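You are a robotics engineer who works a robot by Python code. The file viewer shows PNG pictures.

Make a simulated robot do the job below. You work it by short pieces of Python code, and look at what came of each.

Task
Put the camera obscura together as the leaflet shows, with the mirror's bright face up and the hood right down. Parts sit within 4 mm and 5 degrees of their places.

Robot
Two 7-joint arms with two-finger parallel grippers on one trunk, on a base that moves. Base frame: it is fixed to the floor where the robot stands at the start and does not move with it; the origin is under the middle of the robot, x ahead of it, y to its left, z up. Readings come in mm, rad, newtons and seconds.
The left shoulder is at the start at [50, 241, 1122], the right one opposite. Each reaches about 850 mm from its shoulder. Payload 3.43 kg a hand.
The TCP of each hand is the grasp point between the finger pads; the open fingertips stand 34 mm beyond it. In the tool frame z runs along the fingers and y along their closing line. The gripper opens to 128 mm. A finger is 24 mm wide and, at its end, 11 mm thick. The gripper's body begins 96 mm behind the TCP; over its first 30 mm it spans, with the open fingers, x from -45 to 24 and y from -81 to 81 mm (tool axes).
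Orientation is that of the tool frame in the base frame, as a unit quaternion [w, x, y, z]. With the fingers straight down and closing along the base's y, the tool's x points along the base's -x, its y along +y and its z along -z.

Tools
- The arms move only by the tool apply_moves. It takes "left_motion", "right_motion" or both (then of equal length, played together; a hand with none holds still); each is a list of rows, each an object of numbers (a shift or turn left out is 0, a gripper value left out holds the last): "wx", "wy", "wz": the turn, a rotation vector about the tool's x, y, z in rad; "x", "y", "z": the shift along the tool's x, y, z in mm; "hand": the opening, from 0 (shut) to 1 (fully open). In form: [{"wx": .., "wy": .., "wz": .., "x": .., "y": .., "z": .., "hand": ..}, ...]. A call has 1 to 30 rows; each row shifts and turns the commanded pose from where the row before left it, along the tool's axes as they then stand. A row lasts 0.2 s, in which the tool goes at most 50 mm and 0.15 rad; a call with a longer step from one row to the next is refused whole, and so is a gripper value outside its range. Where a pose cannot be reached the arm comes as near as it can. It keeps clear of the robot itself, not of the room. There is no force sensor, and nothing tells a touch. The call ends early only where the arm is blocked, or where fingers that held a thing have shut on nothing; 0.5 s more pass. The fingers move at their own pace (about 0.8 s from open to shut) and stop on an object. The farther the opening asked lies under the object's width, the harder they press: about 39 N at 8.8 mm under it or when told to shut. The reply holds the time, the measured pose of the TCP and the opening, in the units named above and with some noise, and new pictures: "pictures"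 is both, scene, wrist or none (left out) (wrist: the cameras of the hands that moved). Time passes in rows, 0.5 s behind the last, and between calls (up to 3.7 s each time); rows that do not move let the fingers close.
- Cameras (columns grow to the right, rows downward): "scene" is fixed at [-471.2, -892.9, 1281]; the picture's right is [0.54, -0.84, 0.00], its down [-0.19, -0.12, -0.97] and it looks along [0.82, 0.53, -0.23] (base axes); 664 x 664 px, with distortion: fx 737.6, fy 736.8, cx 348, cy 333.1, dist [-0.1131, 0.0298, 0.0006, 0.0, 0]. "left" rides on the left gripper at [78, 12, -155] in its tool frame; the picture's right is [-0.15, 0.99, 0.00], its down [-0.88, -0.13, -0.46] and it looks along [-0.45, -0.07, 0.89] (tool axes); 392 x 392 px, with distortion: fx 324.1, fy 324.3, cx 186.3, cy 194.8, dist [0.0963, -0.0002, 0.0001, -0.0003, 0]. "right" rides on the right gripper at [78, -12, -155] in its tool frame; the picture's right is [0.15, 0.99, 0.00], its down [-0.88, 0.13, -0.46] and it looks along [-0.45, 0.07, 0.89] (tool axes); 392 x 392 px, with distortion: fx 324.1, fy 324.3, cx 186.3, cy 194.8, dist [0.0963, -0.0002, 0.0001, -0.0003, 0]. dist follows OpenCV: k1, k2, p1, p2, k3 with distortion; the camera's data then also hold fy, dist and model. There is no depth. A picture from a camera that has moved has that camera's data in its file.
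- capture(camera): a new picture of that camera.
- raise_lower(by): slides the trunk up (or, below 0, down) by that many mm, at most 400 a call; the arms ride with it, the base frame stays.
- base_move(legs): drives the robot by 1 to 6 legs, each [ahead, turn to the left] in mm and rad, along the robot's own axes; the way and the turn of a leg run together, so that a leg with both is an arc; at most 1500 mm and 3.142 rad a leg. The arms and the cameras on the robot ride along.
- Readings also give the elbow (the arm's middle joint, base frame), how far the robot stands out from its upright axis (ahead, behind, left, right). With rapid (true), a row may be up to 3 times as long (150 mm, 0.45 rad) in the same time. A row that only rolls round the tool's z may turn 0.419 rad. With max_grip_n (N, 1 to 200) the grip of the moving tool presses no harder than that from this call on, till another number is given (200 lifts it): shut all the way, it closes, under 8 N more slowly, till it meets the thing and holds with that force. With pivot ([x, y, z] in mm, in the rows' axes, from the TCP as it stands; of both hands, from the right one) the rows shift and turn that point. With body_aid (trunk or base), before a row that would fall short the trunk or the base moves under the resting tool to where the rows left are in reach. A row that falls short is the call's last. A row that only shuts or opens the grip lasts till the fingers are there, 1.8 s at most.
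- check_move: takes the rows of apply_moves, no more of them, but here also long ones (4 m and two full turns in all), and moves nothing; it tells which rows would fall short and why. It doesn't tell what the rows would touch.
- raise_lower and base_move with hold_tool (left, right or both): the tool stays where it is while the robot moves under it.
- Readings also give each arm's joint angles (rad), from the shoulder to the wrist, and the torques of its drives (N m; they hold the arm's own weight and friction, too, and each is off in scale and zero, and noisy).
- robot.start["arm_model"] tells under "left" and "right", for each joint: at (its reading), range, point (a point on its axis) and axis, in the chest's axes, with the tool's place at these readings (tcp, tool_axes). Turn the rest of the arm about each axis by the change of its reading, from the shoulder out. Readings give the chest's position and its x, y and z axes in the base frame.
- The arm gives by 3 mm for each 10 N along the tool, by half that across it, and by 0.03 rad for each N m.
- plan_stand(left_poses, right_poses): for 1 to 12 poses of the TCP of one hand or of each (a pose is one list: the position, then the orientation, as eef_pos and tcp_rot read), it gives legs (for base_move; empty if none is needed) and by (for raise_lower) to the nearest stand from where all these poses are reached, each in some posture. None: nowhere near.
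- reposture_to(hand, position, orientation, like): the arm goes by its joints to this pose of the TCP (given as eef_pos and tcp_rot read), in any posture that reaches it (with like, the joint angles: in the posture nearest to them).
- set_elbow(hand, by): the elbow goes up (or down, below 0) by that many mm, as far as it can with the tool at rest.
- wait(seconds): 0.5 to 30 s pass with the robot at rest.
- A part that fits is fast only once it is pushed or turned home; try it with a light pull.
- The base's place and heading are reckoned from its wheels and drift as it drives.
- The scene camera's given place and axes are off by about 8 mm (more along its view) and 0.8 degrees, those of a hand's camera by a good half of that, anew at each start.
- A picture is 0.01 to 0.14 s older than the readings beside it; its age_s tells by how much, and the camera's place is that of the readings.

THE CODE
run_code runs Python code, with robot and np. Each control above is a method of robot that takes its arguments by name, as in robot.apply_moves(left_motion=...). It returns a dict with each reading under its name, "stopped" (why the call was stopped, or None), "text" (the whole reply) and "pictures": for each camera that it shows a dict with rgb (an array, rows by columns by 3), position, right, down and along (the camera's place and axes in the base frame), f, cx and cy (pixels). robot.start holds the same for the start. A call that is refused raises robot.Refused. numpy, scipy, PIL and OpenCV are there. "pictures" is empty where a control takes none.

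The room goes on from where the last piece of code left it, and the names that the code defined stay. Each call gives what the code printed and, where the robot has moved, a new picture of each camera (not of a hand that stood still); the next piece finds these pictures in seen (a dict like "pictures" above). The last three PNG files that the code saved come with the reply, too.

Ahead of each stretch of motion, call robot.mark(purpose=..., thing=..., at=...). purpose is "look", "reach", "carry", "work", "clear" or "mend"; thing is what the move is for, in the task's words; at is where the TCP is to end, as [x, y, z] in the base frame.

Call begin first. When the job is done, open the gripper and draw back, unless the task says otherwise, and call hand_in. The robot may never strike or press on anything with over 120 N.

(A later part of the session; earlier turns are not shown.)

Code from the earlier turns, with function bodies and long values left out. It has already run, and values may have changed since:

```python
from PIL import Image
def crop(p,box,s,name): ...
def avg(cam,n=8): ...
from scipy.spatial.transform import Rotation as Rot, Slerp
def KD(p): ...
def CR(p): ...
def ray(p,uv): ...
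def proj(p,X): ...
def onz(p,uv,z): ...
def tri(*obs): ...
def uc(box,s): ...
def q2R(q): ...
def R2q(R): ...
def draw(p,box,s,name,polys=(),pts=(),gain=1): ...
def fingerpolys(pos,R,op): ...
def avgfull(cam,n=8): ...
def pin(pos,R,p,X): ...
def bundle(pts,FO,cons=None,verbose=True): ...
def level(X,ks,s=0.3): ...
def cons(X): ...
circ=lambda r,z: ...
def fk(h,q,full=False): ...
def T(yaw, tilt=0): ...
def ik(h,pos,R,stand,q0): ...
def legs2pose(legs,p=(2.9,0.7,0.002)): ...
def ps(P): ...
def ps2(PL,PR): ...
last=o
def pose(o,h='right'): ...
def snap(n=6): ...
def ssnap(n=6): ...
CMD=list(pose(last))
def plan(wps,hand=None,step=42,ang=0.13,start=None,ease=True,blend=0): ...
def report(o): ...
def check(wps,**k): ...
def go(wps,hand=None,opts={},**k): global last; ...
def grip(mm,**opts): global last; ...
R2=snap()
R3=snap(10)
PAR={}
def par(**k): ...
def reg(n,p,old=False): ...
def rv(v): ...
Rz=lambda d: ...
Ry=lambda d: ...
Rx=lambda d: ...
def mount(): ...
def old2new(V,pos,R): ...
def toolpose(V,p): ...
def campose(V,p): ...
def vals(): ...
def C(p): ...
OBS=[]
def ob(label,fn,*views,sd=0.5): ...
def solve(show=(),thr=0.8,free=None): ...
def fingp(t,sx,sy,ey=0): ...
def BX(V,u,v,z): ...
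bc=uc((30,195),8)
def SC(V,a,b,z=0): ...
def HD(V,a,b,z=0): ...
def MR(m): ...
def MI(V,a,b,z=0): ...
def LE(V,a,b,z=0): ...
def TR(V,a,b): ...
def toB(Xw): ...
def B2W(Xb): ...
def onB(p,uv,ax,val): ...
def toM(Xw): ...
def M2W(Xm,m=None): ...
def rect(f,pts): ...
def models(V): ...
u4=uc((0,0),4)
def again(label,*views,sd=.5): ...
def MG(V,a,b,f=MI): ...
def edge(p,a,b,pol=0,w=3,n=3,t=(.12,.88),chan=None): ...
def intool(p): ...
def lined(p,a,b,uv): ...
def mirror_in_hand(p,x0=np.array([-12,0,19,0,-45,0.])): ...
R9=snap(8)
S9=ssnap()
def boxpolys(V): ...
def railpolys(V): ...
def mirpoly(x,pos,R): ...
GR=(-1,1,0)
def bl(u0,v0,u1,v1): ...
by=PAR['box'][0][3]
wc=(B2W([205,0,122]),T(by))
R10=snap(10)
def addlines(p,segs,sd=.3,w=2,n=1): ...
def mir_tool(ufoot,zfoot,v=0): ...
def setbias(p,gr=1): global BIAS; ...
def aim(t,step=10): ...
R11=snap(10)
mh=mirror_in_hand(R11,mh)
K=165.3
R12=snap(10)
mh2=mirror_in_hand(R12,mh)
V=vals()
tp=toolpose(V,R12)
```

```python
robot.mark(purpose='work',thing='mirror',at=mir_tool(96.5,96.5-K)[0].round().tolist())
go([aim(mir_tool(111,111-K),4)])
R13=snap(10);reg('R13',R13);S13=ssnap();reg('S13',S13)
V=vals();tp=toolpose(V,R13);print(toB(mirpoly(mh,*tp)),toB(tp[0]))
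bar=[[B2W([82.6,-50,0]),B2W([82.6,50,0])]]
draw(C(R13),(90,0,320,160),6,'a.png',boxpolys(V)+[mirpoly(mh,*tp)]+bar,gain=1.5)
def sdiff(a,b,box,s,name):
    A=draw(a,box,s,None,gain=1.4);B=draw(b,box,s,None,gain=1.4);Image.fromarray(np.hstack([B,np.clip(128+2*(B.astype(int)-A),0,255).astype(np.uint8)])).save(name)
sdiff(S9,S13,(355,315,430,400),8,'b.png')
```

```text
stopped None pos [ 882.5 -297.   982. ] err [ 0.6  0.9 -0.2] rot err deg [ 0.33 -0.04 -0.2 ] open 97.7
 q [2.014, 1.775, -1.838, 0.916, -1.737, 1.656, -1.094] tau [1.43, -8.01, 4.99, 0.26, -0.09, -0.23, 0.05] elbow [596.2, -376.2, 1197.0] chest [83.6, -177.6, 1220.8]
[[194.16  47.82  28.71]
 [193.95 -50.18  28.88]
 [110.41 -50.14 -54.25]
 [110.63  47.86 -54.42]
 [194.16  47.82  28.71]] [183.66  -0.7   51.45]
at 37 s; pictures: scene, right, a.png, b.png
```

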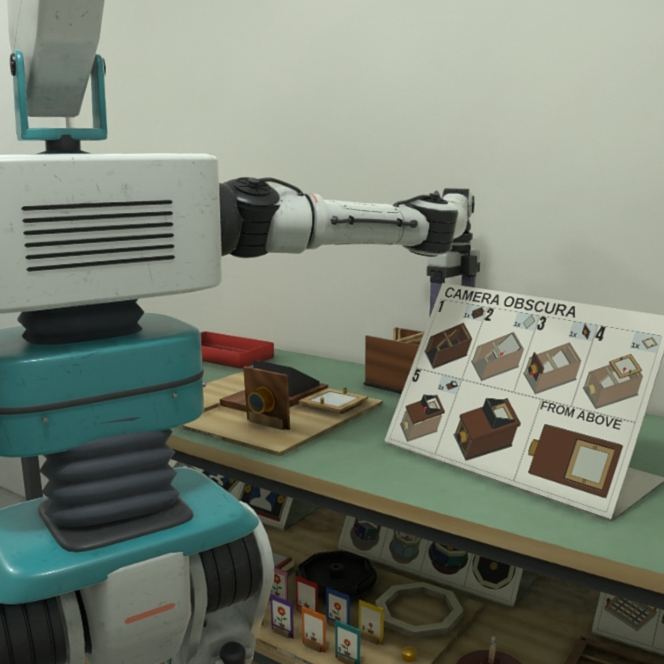

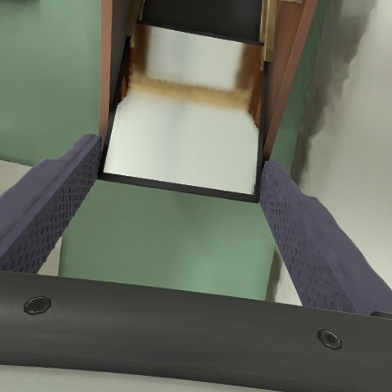

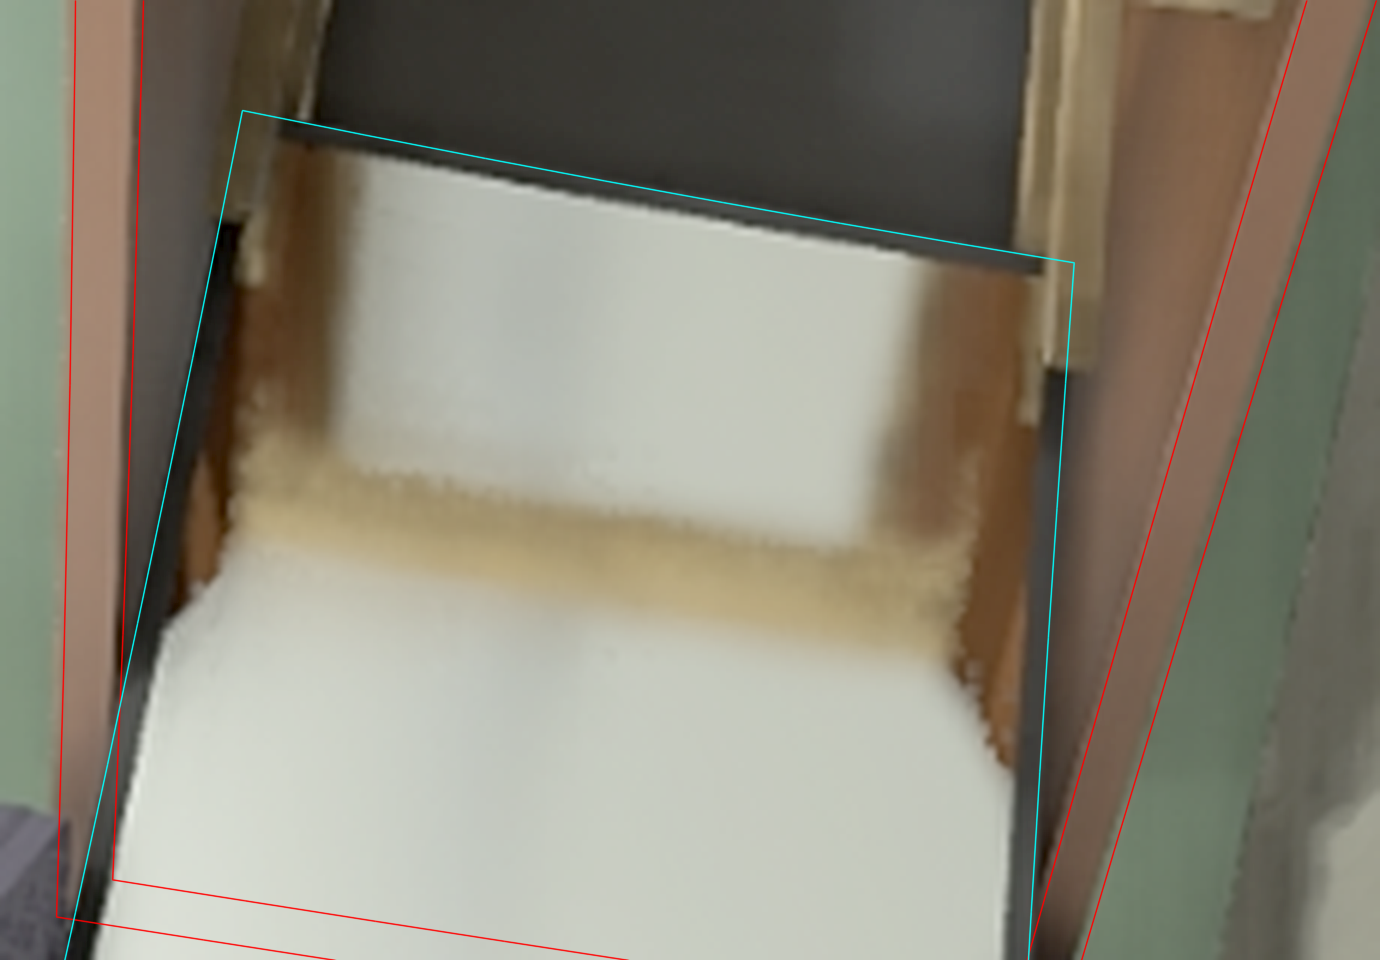

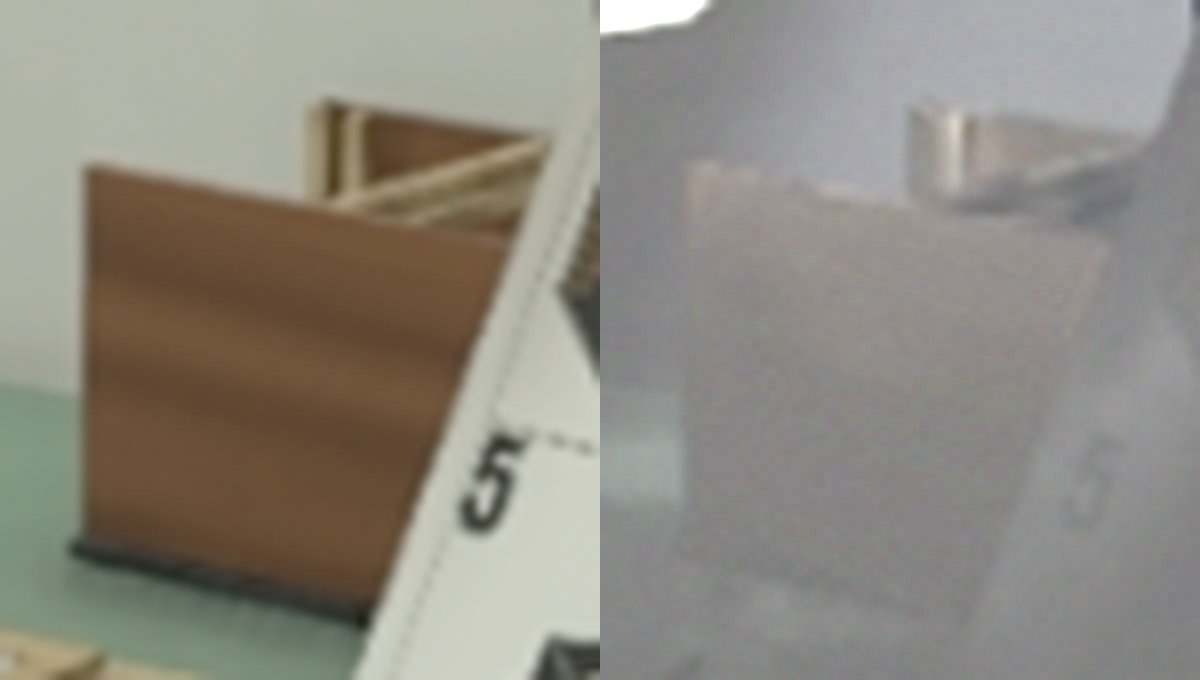

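```python
go([aim(mir_tool(95.7,95.7-K),4)])
R14=snap(6);reg('R14',R14)
V=vals();tp=toolpose(V,R14);print(toB(mirpoly(mh,*tp)),toB(tp[0]))
robot.mark(purpose='clear',thing='mirror',at=CMD[0].round().tolist())
grip(104)
R15=snap(10);reg('R15',R15);S15=ssnap();reg('S15',S15)
V=vals()
draw(C(R14),(70,0,340,230),4,'c.png',gain=1.5)
draw(C(R15),(70,0,340,230),5,'a.png',boxpolys(V)+railpolys(V),gain=1.5)
sdiff(S9,S15,(355,315,430,400),8,'b.png')
```

```text
stopped None pos [ 885.  -279.9  966.4] err [ 0.8  2.9 -0.5] rot err deg [ 0.17 -0.02 -0.11] open 97.7
 q [1.997, 1.742, -1.915, 0.908, -1.67, 1.593, -1.065] tau [1.98, -7.17, 5.81, 0.18, 0.11, -0.14, 0.03] elbow [602.2, -367.0, 1198.5] chest [83.8, -177.6, 1220.8]
[[178.08  49.28  13.66]
 [177.84 -48.72  13.79]
 [ 94.63 -48.63 -69.66]
 [ 94.87  49.37 -69.8 ]
 [178.08  49.28  13.66]] [167.48   0.75  36.34]
stopped None pos [ 885.  -280.   966.5] err [ 0.8  2.8 -0.4] rot err deg [ 0.25 -0.11 -0.11] open 103.8
 q [1.997, 1.742, -1.915, 0.906, -1.669, 1.593, -1.066] tau [2.19, -6.99, 5.3, 0.07, -0.07, -0.14, 0.07] elbow [602.2, -367.0, 1198.5] chest [83.6, -177.6, 1220.8]
at 39 s; pictures: scene, right, c.png, a.png, b.png
```

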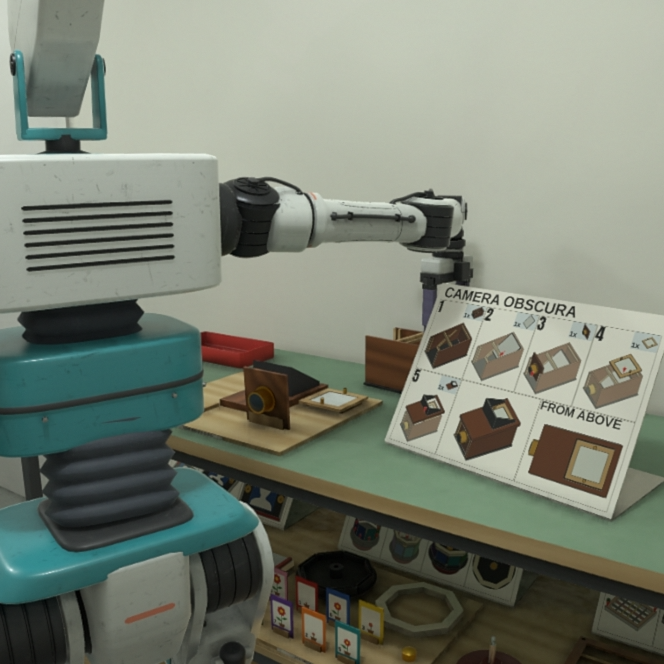

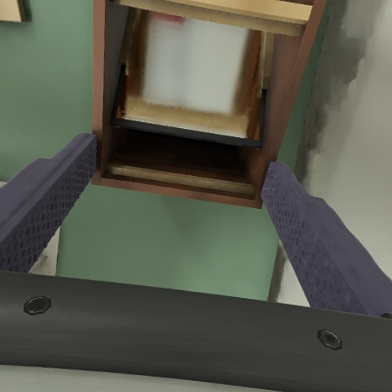

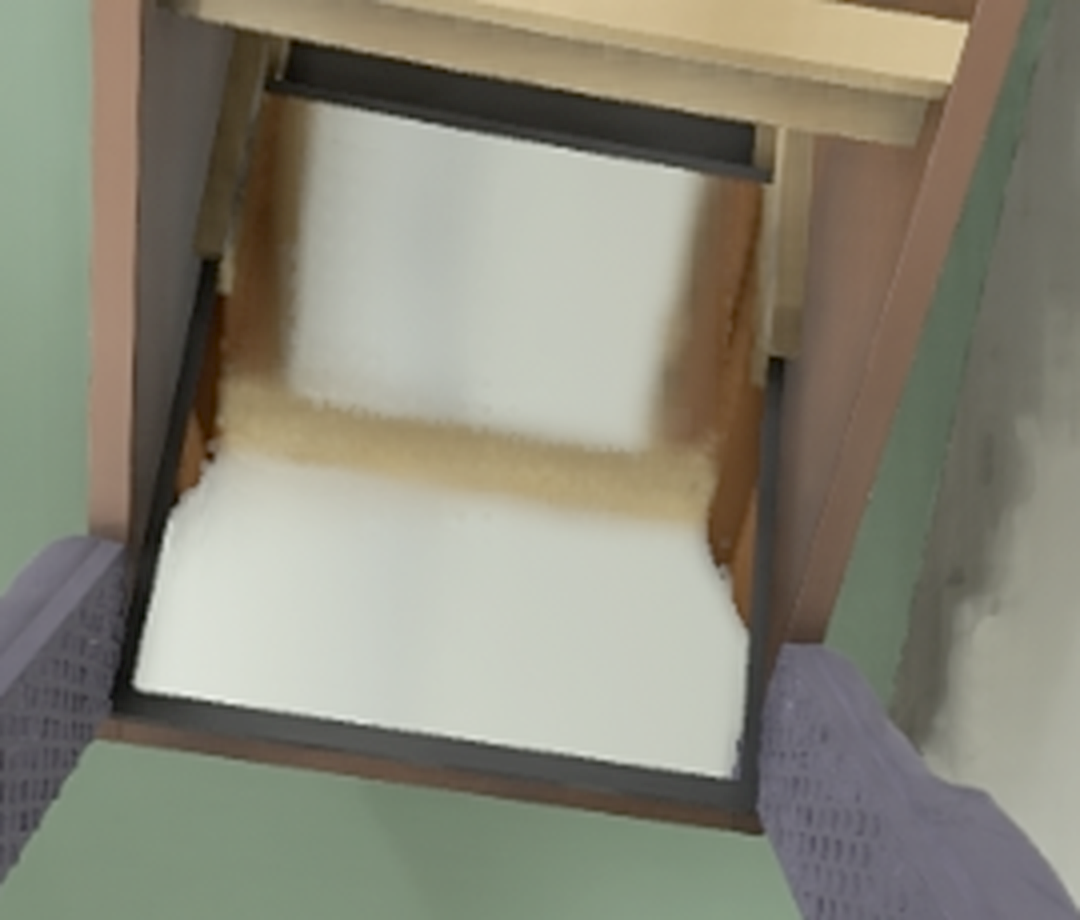

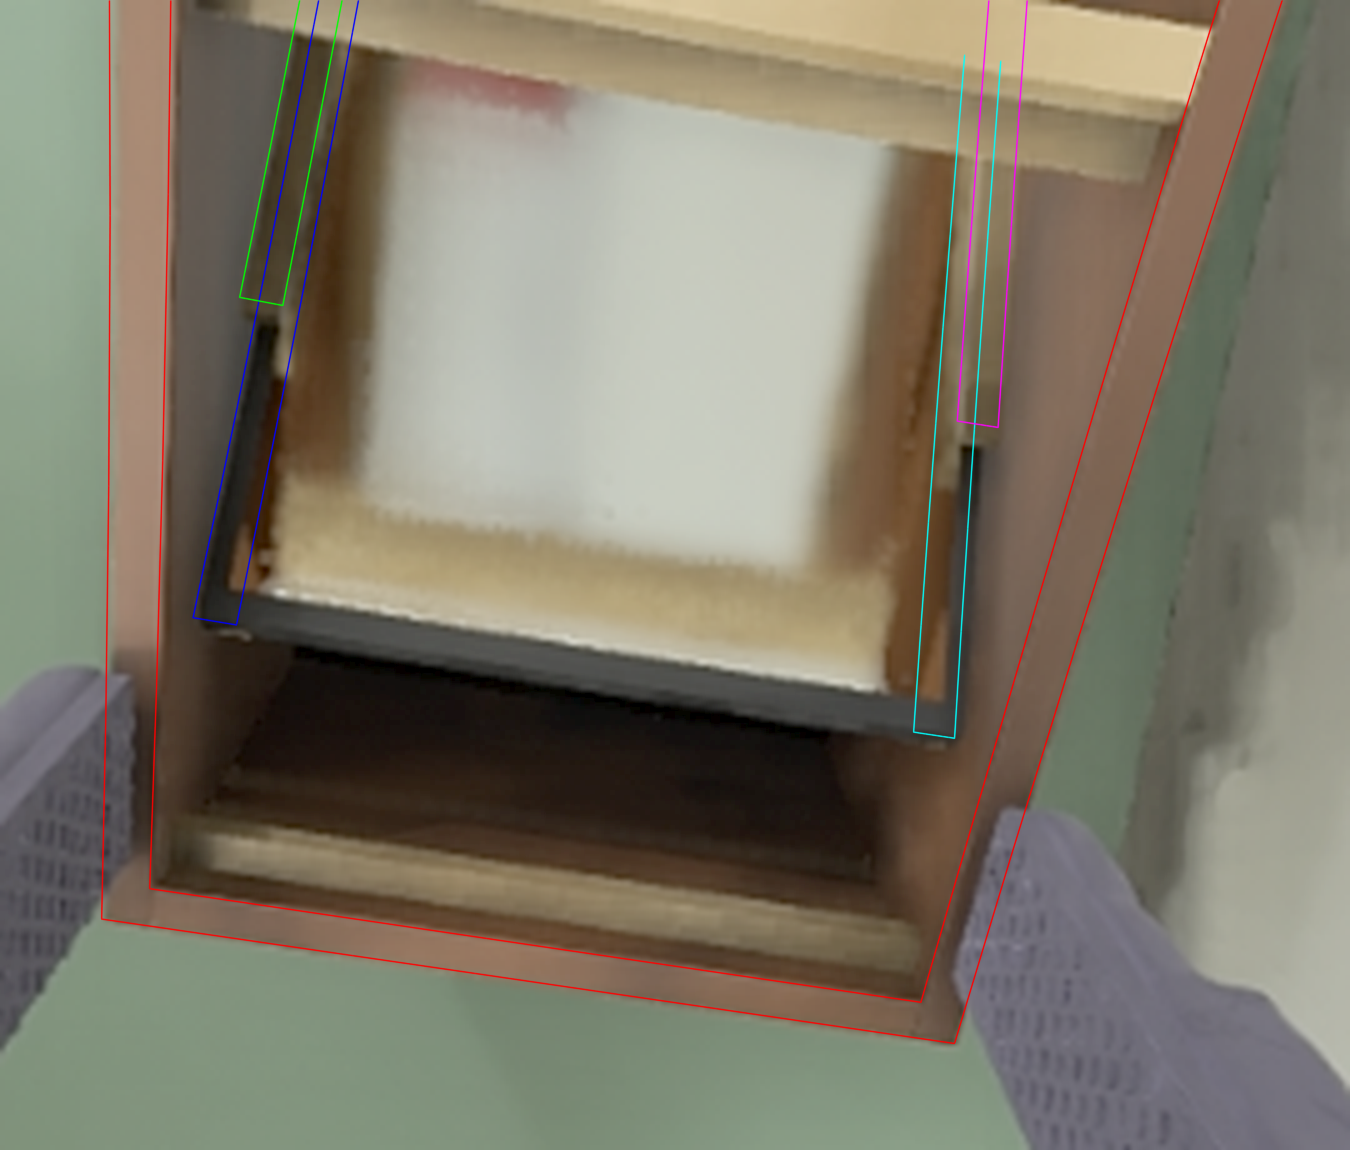

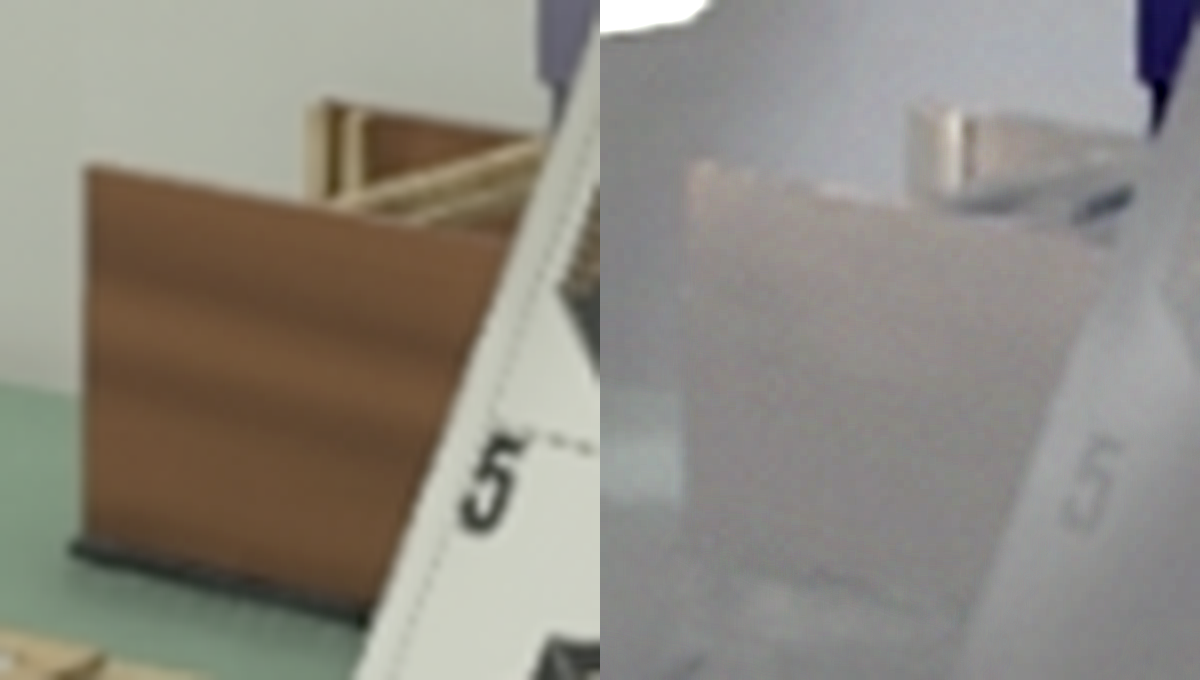

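```python
u5=uc((70,0),5)
again('b bn',(R15,u5(102,919)));again('b bf',(R15,u5(956,1046)))
addlines(R15,[(95,'-o',140,'-o',GR),(85,'o',135,'o',GR),('L',-35,'L',45,GR)],n=2)
solve(['box','bd','right','lens','ld'],thr=1.3)
def onK(p,uv,k):
    o,d=ray(C(p),uv);o2=toB(o);d2=toB(o+d)-o2;return o2+d2*(k-(o2[0]-o2[2]))/(d2[0]-d2[2])
print('bright top corners',onK(R15,u5(229,587),166.5),onK(R15,u5(944,701),166.5))
print('bar',onB(R15,u5(1190,100),2,0),onB(R15,u5(1143,184),1,50.2),'ledge',onB(R15,u5(570,866),2,-8),onB(R15,u5(565,915),2,-8))
u3=uc((50,0),4.5)
print('edge',onz(C(R3),u3(1162,10),822),onz(C(R3),u3(935,1330),822))
def planeof(p,a,b):
    o,d=ray(C(p),a);o,e=ray(C(p),b);n=np.cross(d,e);return n,n@o
n1,c1=planeof(R3,u3(1228,10),u3(975,1320));n2,c2=planeof(R9,u4(1420,10),u4(1420,170))
print('wall shadow line',np.linalg.solve(np.array([n1,n2,[0,1,0]]),[c1,c2,-90]))
le=PAR['lens'][0];by=PAR['box'][0][3]
pl=le[:3]+[0,0,34-18]
wa=(CMD[0]+[-20,10,50],T(by+5));wb=([640,-110,1030],T(10));wc=(pl+[0,0,65],T(le[3]+90))
check([wa,wb,wc,(pl,wc[1])],ang=.145,blend=1)
check([wa,wb,wc,(pl,wc[1]),(pl+[0,0,120],wc[1]),(B2W([9,0,130]),T(by+90)),(B2W([9,0,16]),T(by+90))],ang=.35,step=60,ease=False)
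stand=[83.6,-177.6,67.7,1221];q=np.array(last['right_joint angles'])
for w in (wa,wb,wc,(pl,wc[1])):
    q,e=ik('right',w[0],w[1],stand,q);print(q,e)
```

```text
right [ 4.01  1.19  2.7   0.19 -2.84 -7.65] +- [0.3 0.4 0.8 1.2 1.1 1.1]
box [ 911.13 -115.66  930.58  -98.77] +- [0.3 0.3 0.9 0.1]
bd [189.76  56.14  50.33 103.43   5.29] +- [0.4 0.1 0.1 0.9 0.5]
lens [519.78 -96.8  931.29  -2.18] +- [0.8 0.5 1.  0.5]
ld [ 49.18  -0.22 100.4 ] +- [0.4 0.9 1.3]
cost 73.53107786561759 319
bright top corners [149.09 -46.05 -17.41] [149.01  47.02 -17.49]
bar [81.42 50.01  0.  ] [88.81 50.2  -7.95] ledge [175.83   1.98  -8.  ] [182.96   2.4   -8.  ]
edge [1001.82  -76.31  822.  ] [ 988.64 -425.16  822.  ]
wall shadow line [1021.65  -90.    799.06]
26 every row is in reach
22 every row is in reach
[ 2.01  1.81 -1.71  1.09 -1.8   1.78 -1.06] 0.0007257561519601494
[ 2.    1.86 -1.76  2.11 -1.56  1.83 -1.88] 0.00125843804420587
[ 1.99  1.81 -1.82  2.49 -1.5   1.75 -2.8 ] 0.0013814363280842212
[ 1.87  1.83 -2.    2.49 -1.73  1.54 -2.81] 0.0006317728280757385
at 39 s; pictures: scene
```

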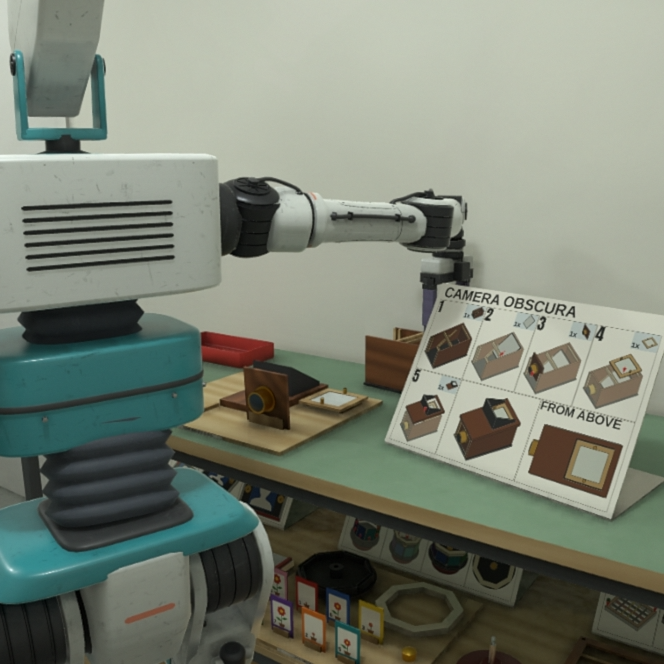

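```python
robot.mark(purpose='reach',thing='lens board',at=pl.round().tolist())
wa=(CMD[0]+[-15,10,50],T(by+5),25);wc=(pl+[0,0,50],T(le[3]+90))
rows,e=plan([wa,wb,wc],ang=.14,blend=1)
for i,r_ in enumerate(rows):
    if i>=4: r_['hand']=40/128
print(len(rows));last=robot.apply_moves(right_motion=rows);CMD[:]=e;report(last)
R16=snap(10);reg('R16',R16);S16=ssnap();reg('S16',S16);V=vals()
def lenspolys(f,t=3,w=49.2,h=103):
    return [[f(-t,-w,0),f(-t,w,0),f(t,w,0),f(t,-w,0),f(-t,-w,0),f(-t,-w,-h),f(t,-w,-h),f(t,-w,0)]]
LW=lambda *a:PAR['lens'][0][:3]+Rz(PAR['lens'][0][3])@np.array(a)
Image.fromarray(np.hstack([draw(C(R16),(120,30,270,240),5,None,gain=1.4),draw(C(R16),(120,30,270,240),5,None,lenspolys(LW),gain=1.4)])).save('a.png')
draw(C(S16),(225,320,315,440),9,'b.png',lenspolys(LW)+fingerpolys(*toolpose(V,R16),40),gain=1.5)
```

```text
26
stopped None pos [520.4 -95.4 995.2] err [ 0.6  1.4 -2.1] rot err deg [ 0.08 -0.08  0.08] open 39.7
 q [1.782, 1.808, -1.707, 2.491, -1.548, 1.651, -2.812] tau [1.46, -2.7, 5.07, -0.22, -0.1, -0.08, 0.04] elbow [590.6, -384.6, 1208.8] chest [83.4, -177.9, 1221.2]
at 45 s; pictures: scene, right, a.png, b.png
```

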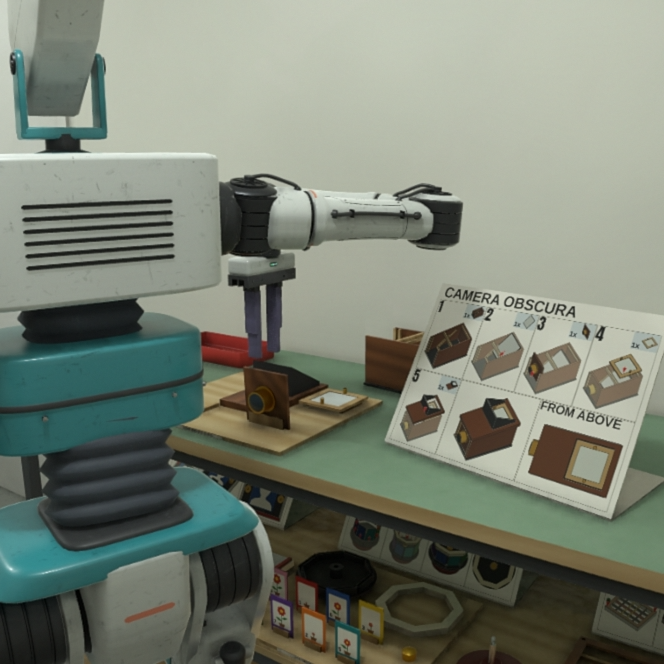

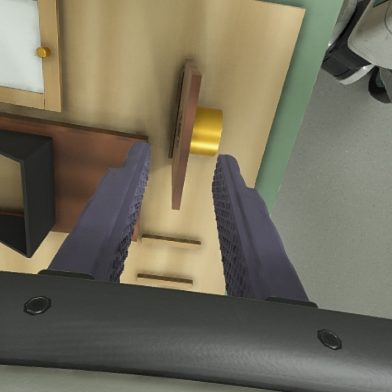

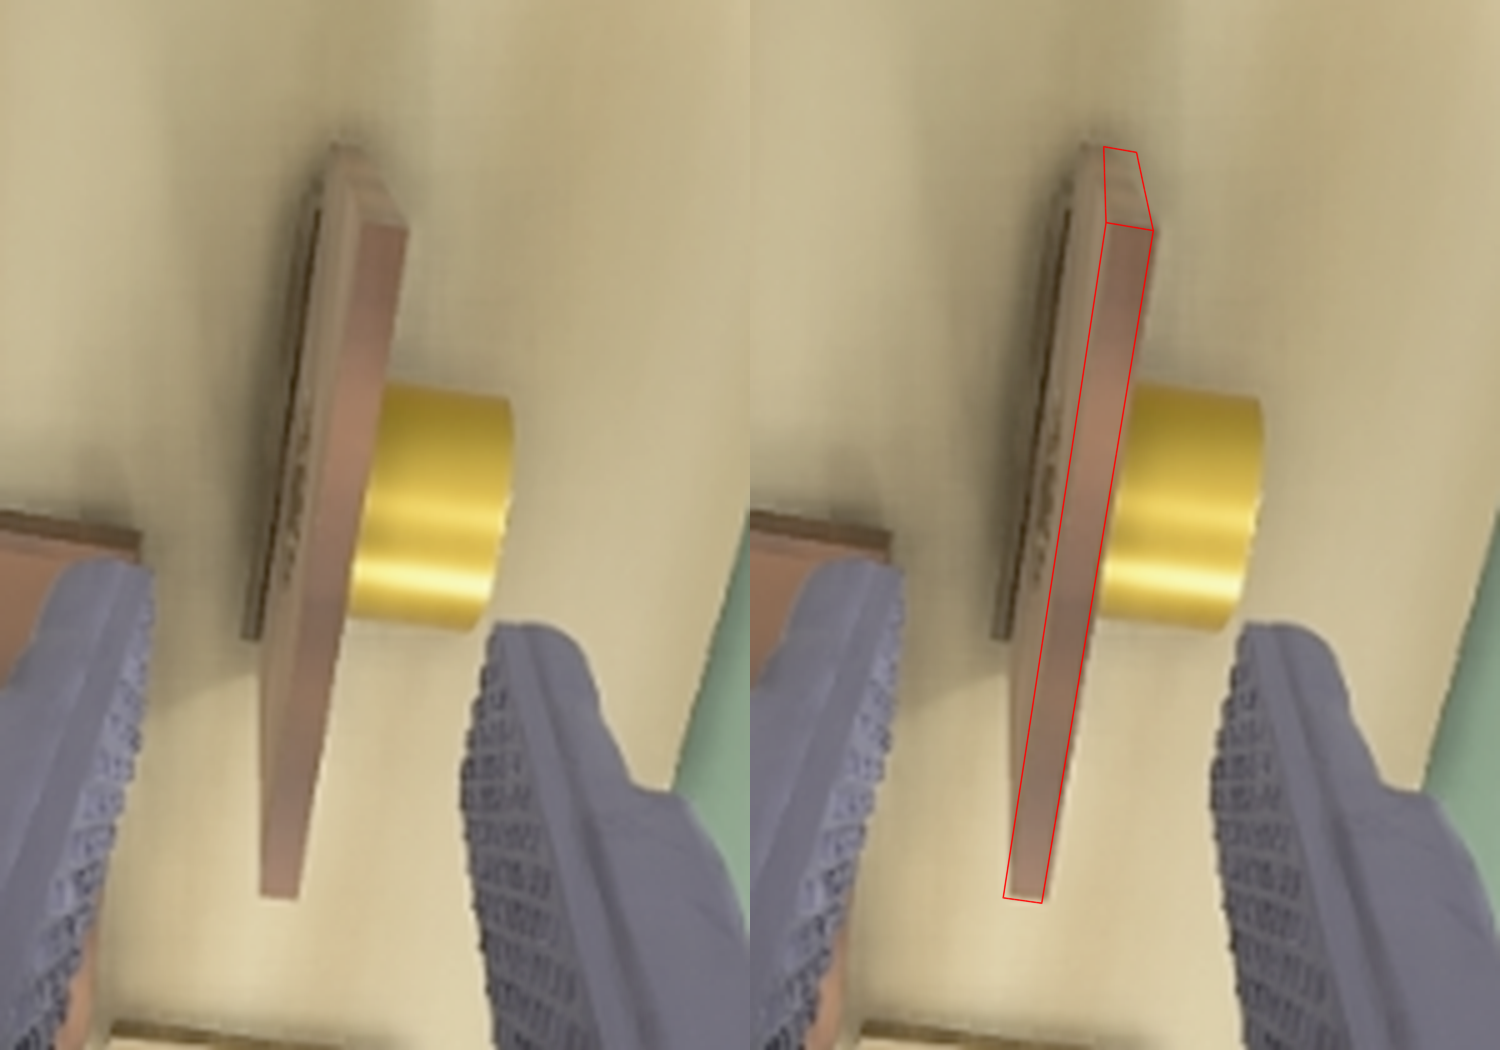

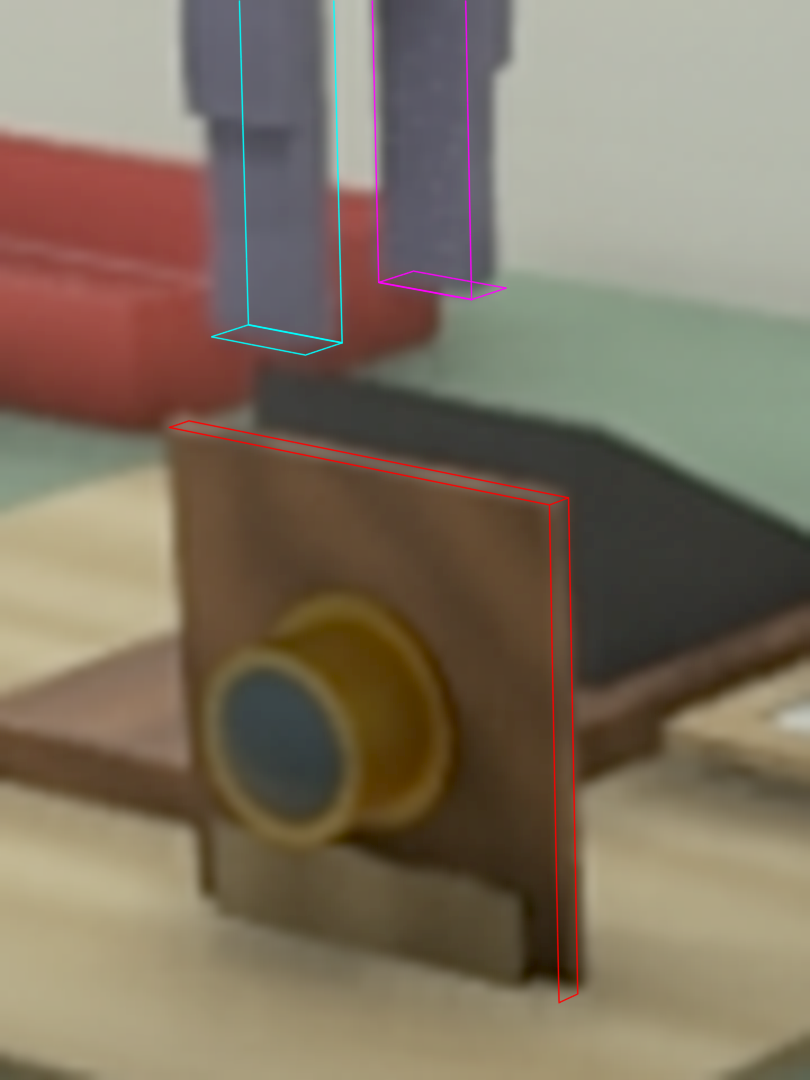

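```python
par(lens=([519.3,-96.8,931.3,-2.1,-2],[30,30,30,10,3]),ld=([49.2,3,101],[1,.2,3]))
def LR(s): return Rz(s[3])@Ry(s[4])
def LE(V,a,b,z=0): s=V['lens'];return s[:3]+LR(s)@np.array([a*V['ld'][1],b*V['ld'][0],z*V['ld'][2]])
ul=uc((120,30),5)
for a,b,z,uv in [(1,-1,0,(360,221)),(-1,-1,0,(409,228)),(1,1,0,(260,896)),(-1,1,0,(299,901)),(1,-1,-1,(331,143)),(-1,-1,-1,(362,147))]:
    ob('lens c',lambda V,a=a,b=b,z=z:LE(V,a,b,z),(R16,ul(*uv)),sd=.35 if z==0 else .6)
again('t nr',(R16,(305,8.5)));again('scr_nl',(R16,(60.5,110.5)),sd=.8)
solve(['lens','ld','right','ownR16','box'],thr=1.3)
setbias(R16,.5)
le=PAR['lens'][0];Rl=LR(le)@T(90);pl=le[:3]+LR(le)@[0,0,34-19]
print(pl)
print('flange top',onz(C(S16),uc((225,320),9)(335,592),903))
o,d=ray(C(S16),uc((225,320),9)(335,592));print(o+d*(516-o[0])/d[0])
```

```text
right [ 3.94  1.29  2.53  0.29 -2.56 -7.58] +- [0.3 0.4 0.8 1.1 1.1 1.1]
box [ 911.14 -115.68  930.68  -98.77] +- [0.3 0.3 0.9 0.1]
lens [518.97 -97.02 931.67  -1.94  -2.76] +- [0.3 0.3 0.8 0.2 0.2]
ld [ 49.14   3.04 101.44] +- [0.2 0.1 1. ]
ownR16 [ 0.04  0.09  0.24 -0.19  0.19 -0.1 ] +- [0.3 0.3 0.4 1.1 1.1 1.2]
cost 72.54176488420715 335
bias [ 0.34  0.45 -1.03] [ 0.06 -0.05  0.08]
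[518.25 -96.99 946.66]
flange top [518.93 -89.13 903.  ]
[516.   -91.45 904.15]
at 45 s; pictures: none, as the robot has not moved
```

```python
robot.mark(purpose='reach',thing='lens board',at=pl.round().tolist())
go([aim((pl,Rl),14)],hand=22)
R17=snap(6);reg('R17',R17)
grip(0,max_grip_n=35)
R18=snap(10);reg('R18',R18);S18=ssnap();reg('S18',S18);V=vals()
LW=lambda *a:PAR['lens'][0][:3]+LR(PAR['lens'][0])@np.array(a)
Image.fromarray(np.hstack([draw(C(R17),(140,40,250,270),5,None,lenspolys(LW,h=102),gain=1.4),draw(C(R18),(140,40,250,270),5,None,gain=1.4),draw(C(R18),(140,40,250,270),5,None,lenspolys(LW,h=102),gain=1.4)])).save('a.png')
sdiff(S16,S18,(235,340,305,440),9,'b.png')
```

```text
stopped None pos [517.7 -95.4 946.4] err [-0.2  2.  -1.3] rot err deg [0.11 0.11 0.08] open 21.7
 q [1.653, 1.784, -1.827, 2.513, -1.768, 1.499, -2.758] tau [2.38, -1.5, 4.79, 0.52, -0.11, -0.1, 0.05] elbow [593.4, -385.7, 1212.5] chest [83.4, -177.7, 1221.2]
stopped None pos [517.6 -95.3 946.4] err [-0.3  2.1 -1.3] rot err deg [0.11 0.11 0.08] open 4.9
 q [1.653, 1.785, -1.827, 2.513, -1.766, 1.497, -2.756] tau [2.22, -0.96, 4.96, 0.22, -0.2, -0.1, 0.04] elbow [593.4, -385.7, 1212.5] chest [83.4, -177.7, 1221.2]
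at 48 s; pictures: scene, right, a.png, b.png
```

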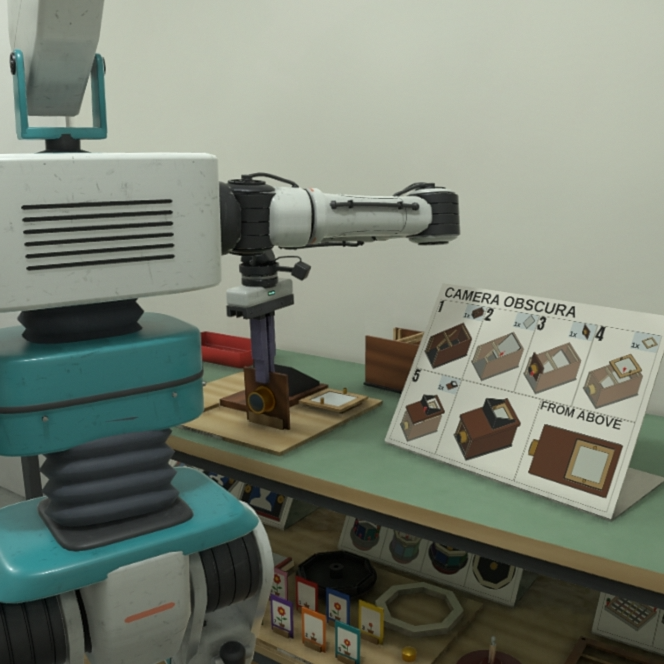

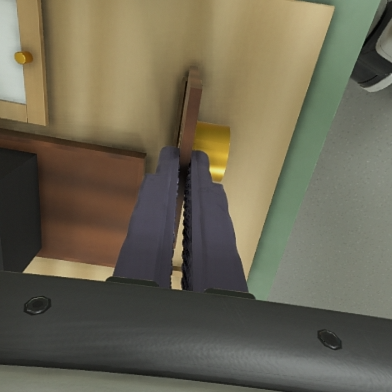

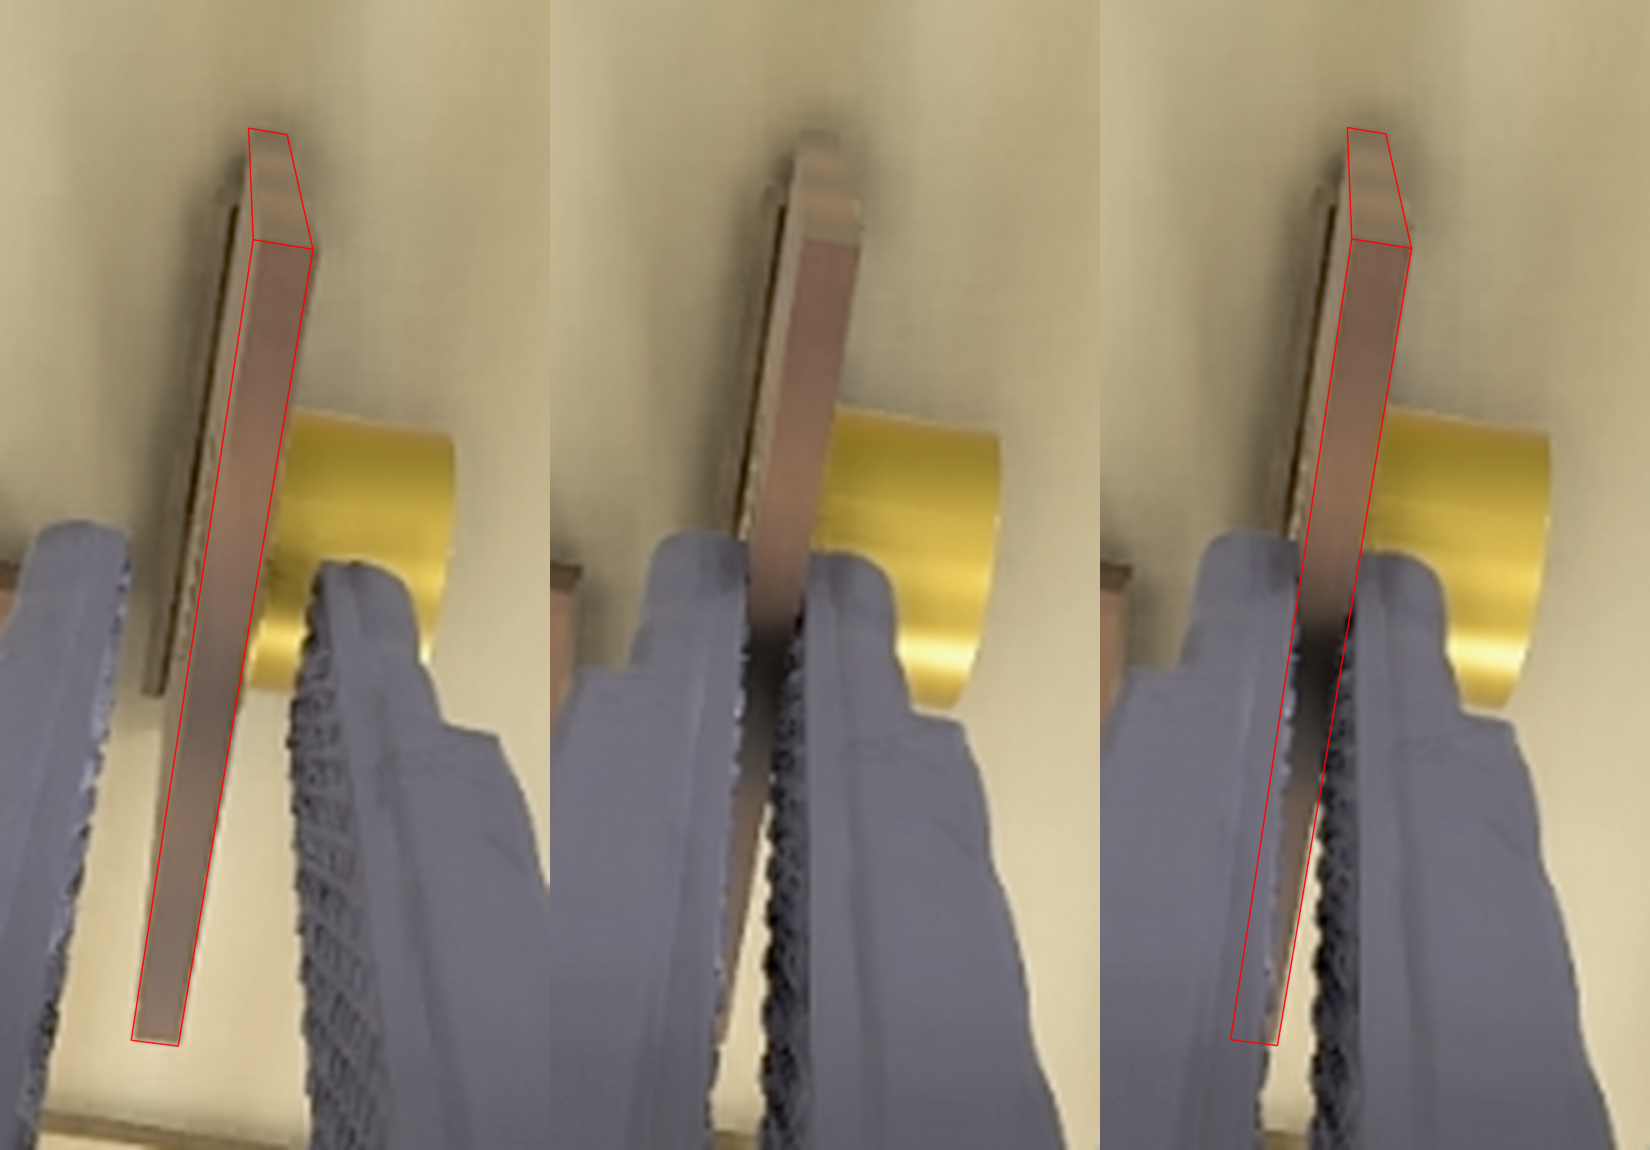

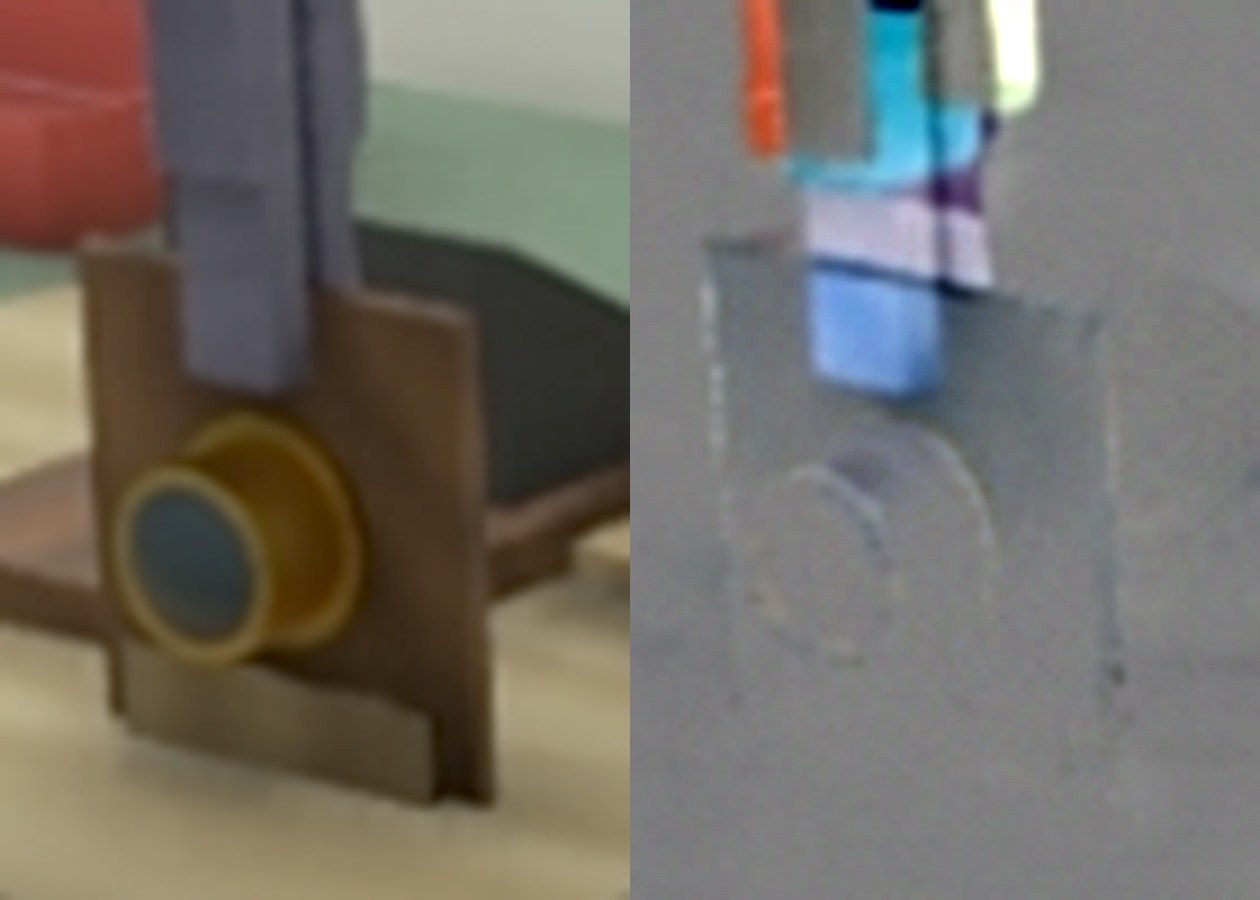

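```python
tp=toolpose(V,R18);lt=tp[1].T@(PAR['lens'][0][:3]-tp[0]);lR=tp[1].T@LR(PAR['lens'][0]);print(lt,lR.round(4).tolist())
by=PAR['box'][0][3]
robot.mark(purpose='carry',thing='lens board',at=B2W([9.2,0,14]).round().tolist())
wa=(CMD[0]-CMD[1][:,2]*35+[0.3,0,0],CMD[1],10);wb=([560,-100,1055],T(75),30);wc=([825,-115,1070],T(by+100),30)
check([wa,wb,wc],blend=1,ang=.12)
go([wa,wb,wc],blend=1,ang=.12)
R19=snap(10);reg('R19',R19);S19=ssnap();reg('S19',S19);V=vals()
LT=lambda *a:lt+lR@np.array(a)
tp=toolpose(V,R19);LW=lambda *a:tp[0]+tp[1]@LT(*a)
Image.fromarray(np.hstack([draw(intool(R19),(170,55,220,125),14,None,gain=1.4),draw(intool(R19),(170,55,220,125),14,None,lenspolys(LT,h=102),gain=1.4)])).save('a.png')
draw(C(R19),(0,0,392,320),3.5,'b.png',boxpolys(V),gain=1.4)
draw(C(S19),(320,250,430,360),9,'c.png',[[LW(-3,49.2,0),LW(-3,-49.2,0),LW(-3,-49.2,-102),LW(3,-49.2,-102),LW(3,49.2,-102),LW(3,49.2,0)]],gain=1.4)
```

```text
[ 0.23 -0.14 15.78] [[-0.0005, -1.0, -0.0011], [-1.0, 0.0005, 0.0025], [-0.0025, 0.0011, -1.0]]
19 right hand would fall short: row 2 (row 2: joint 4 at its end (1 is at the shoulder); short by 10.0 mm and 0.0 rad; another posture of the arm reaches the last pose; with body_aid the robot looks for a place from which the rows are in reach)
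stopped None pos [518.2 -97.4 951.4] err [-306.8   17.6 -118.6] rot err deg [-2.   -2.04 86.81] open 4.8
 q [1.66, 1.787, -1.813, 2.515, -1.749, 1.513, -2.759] tau [2.34, -1.72, 5.1, 0.12, -0.29, -0.08, 0.01] elbow [589.2, -382.2, 1211.3] chest [83.4, -177.7, 1221.2]
at 48 s; pictures: scene, right, a.png, b.png, c.png
```

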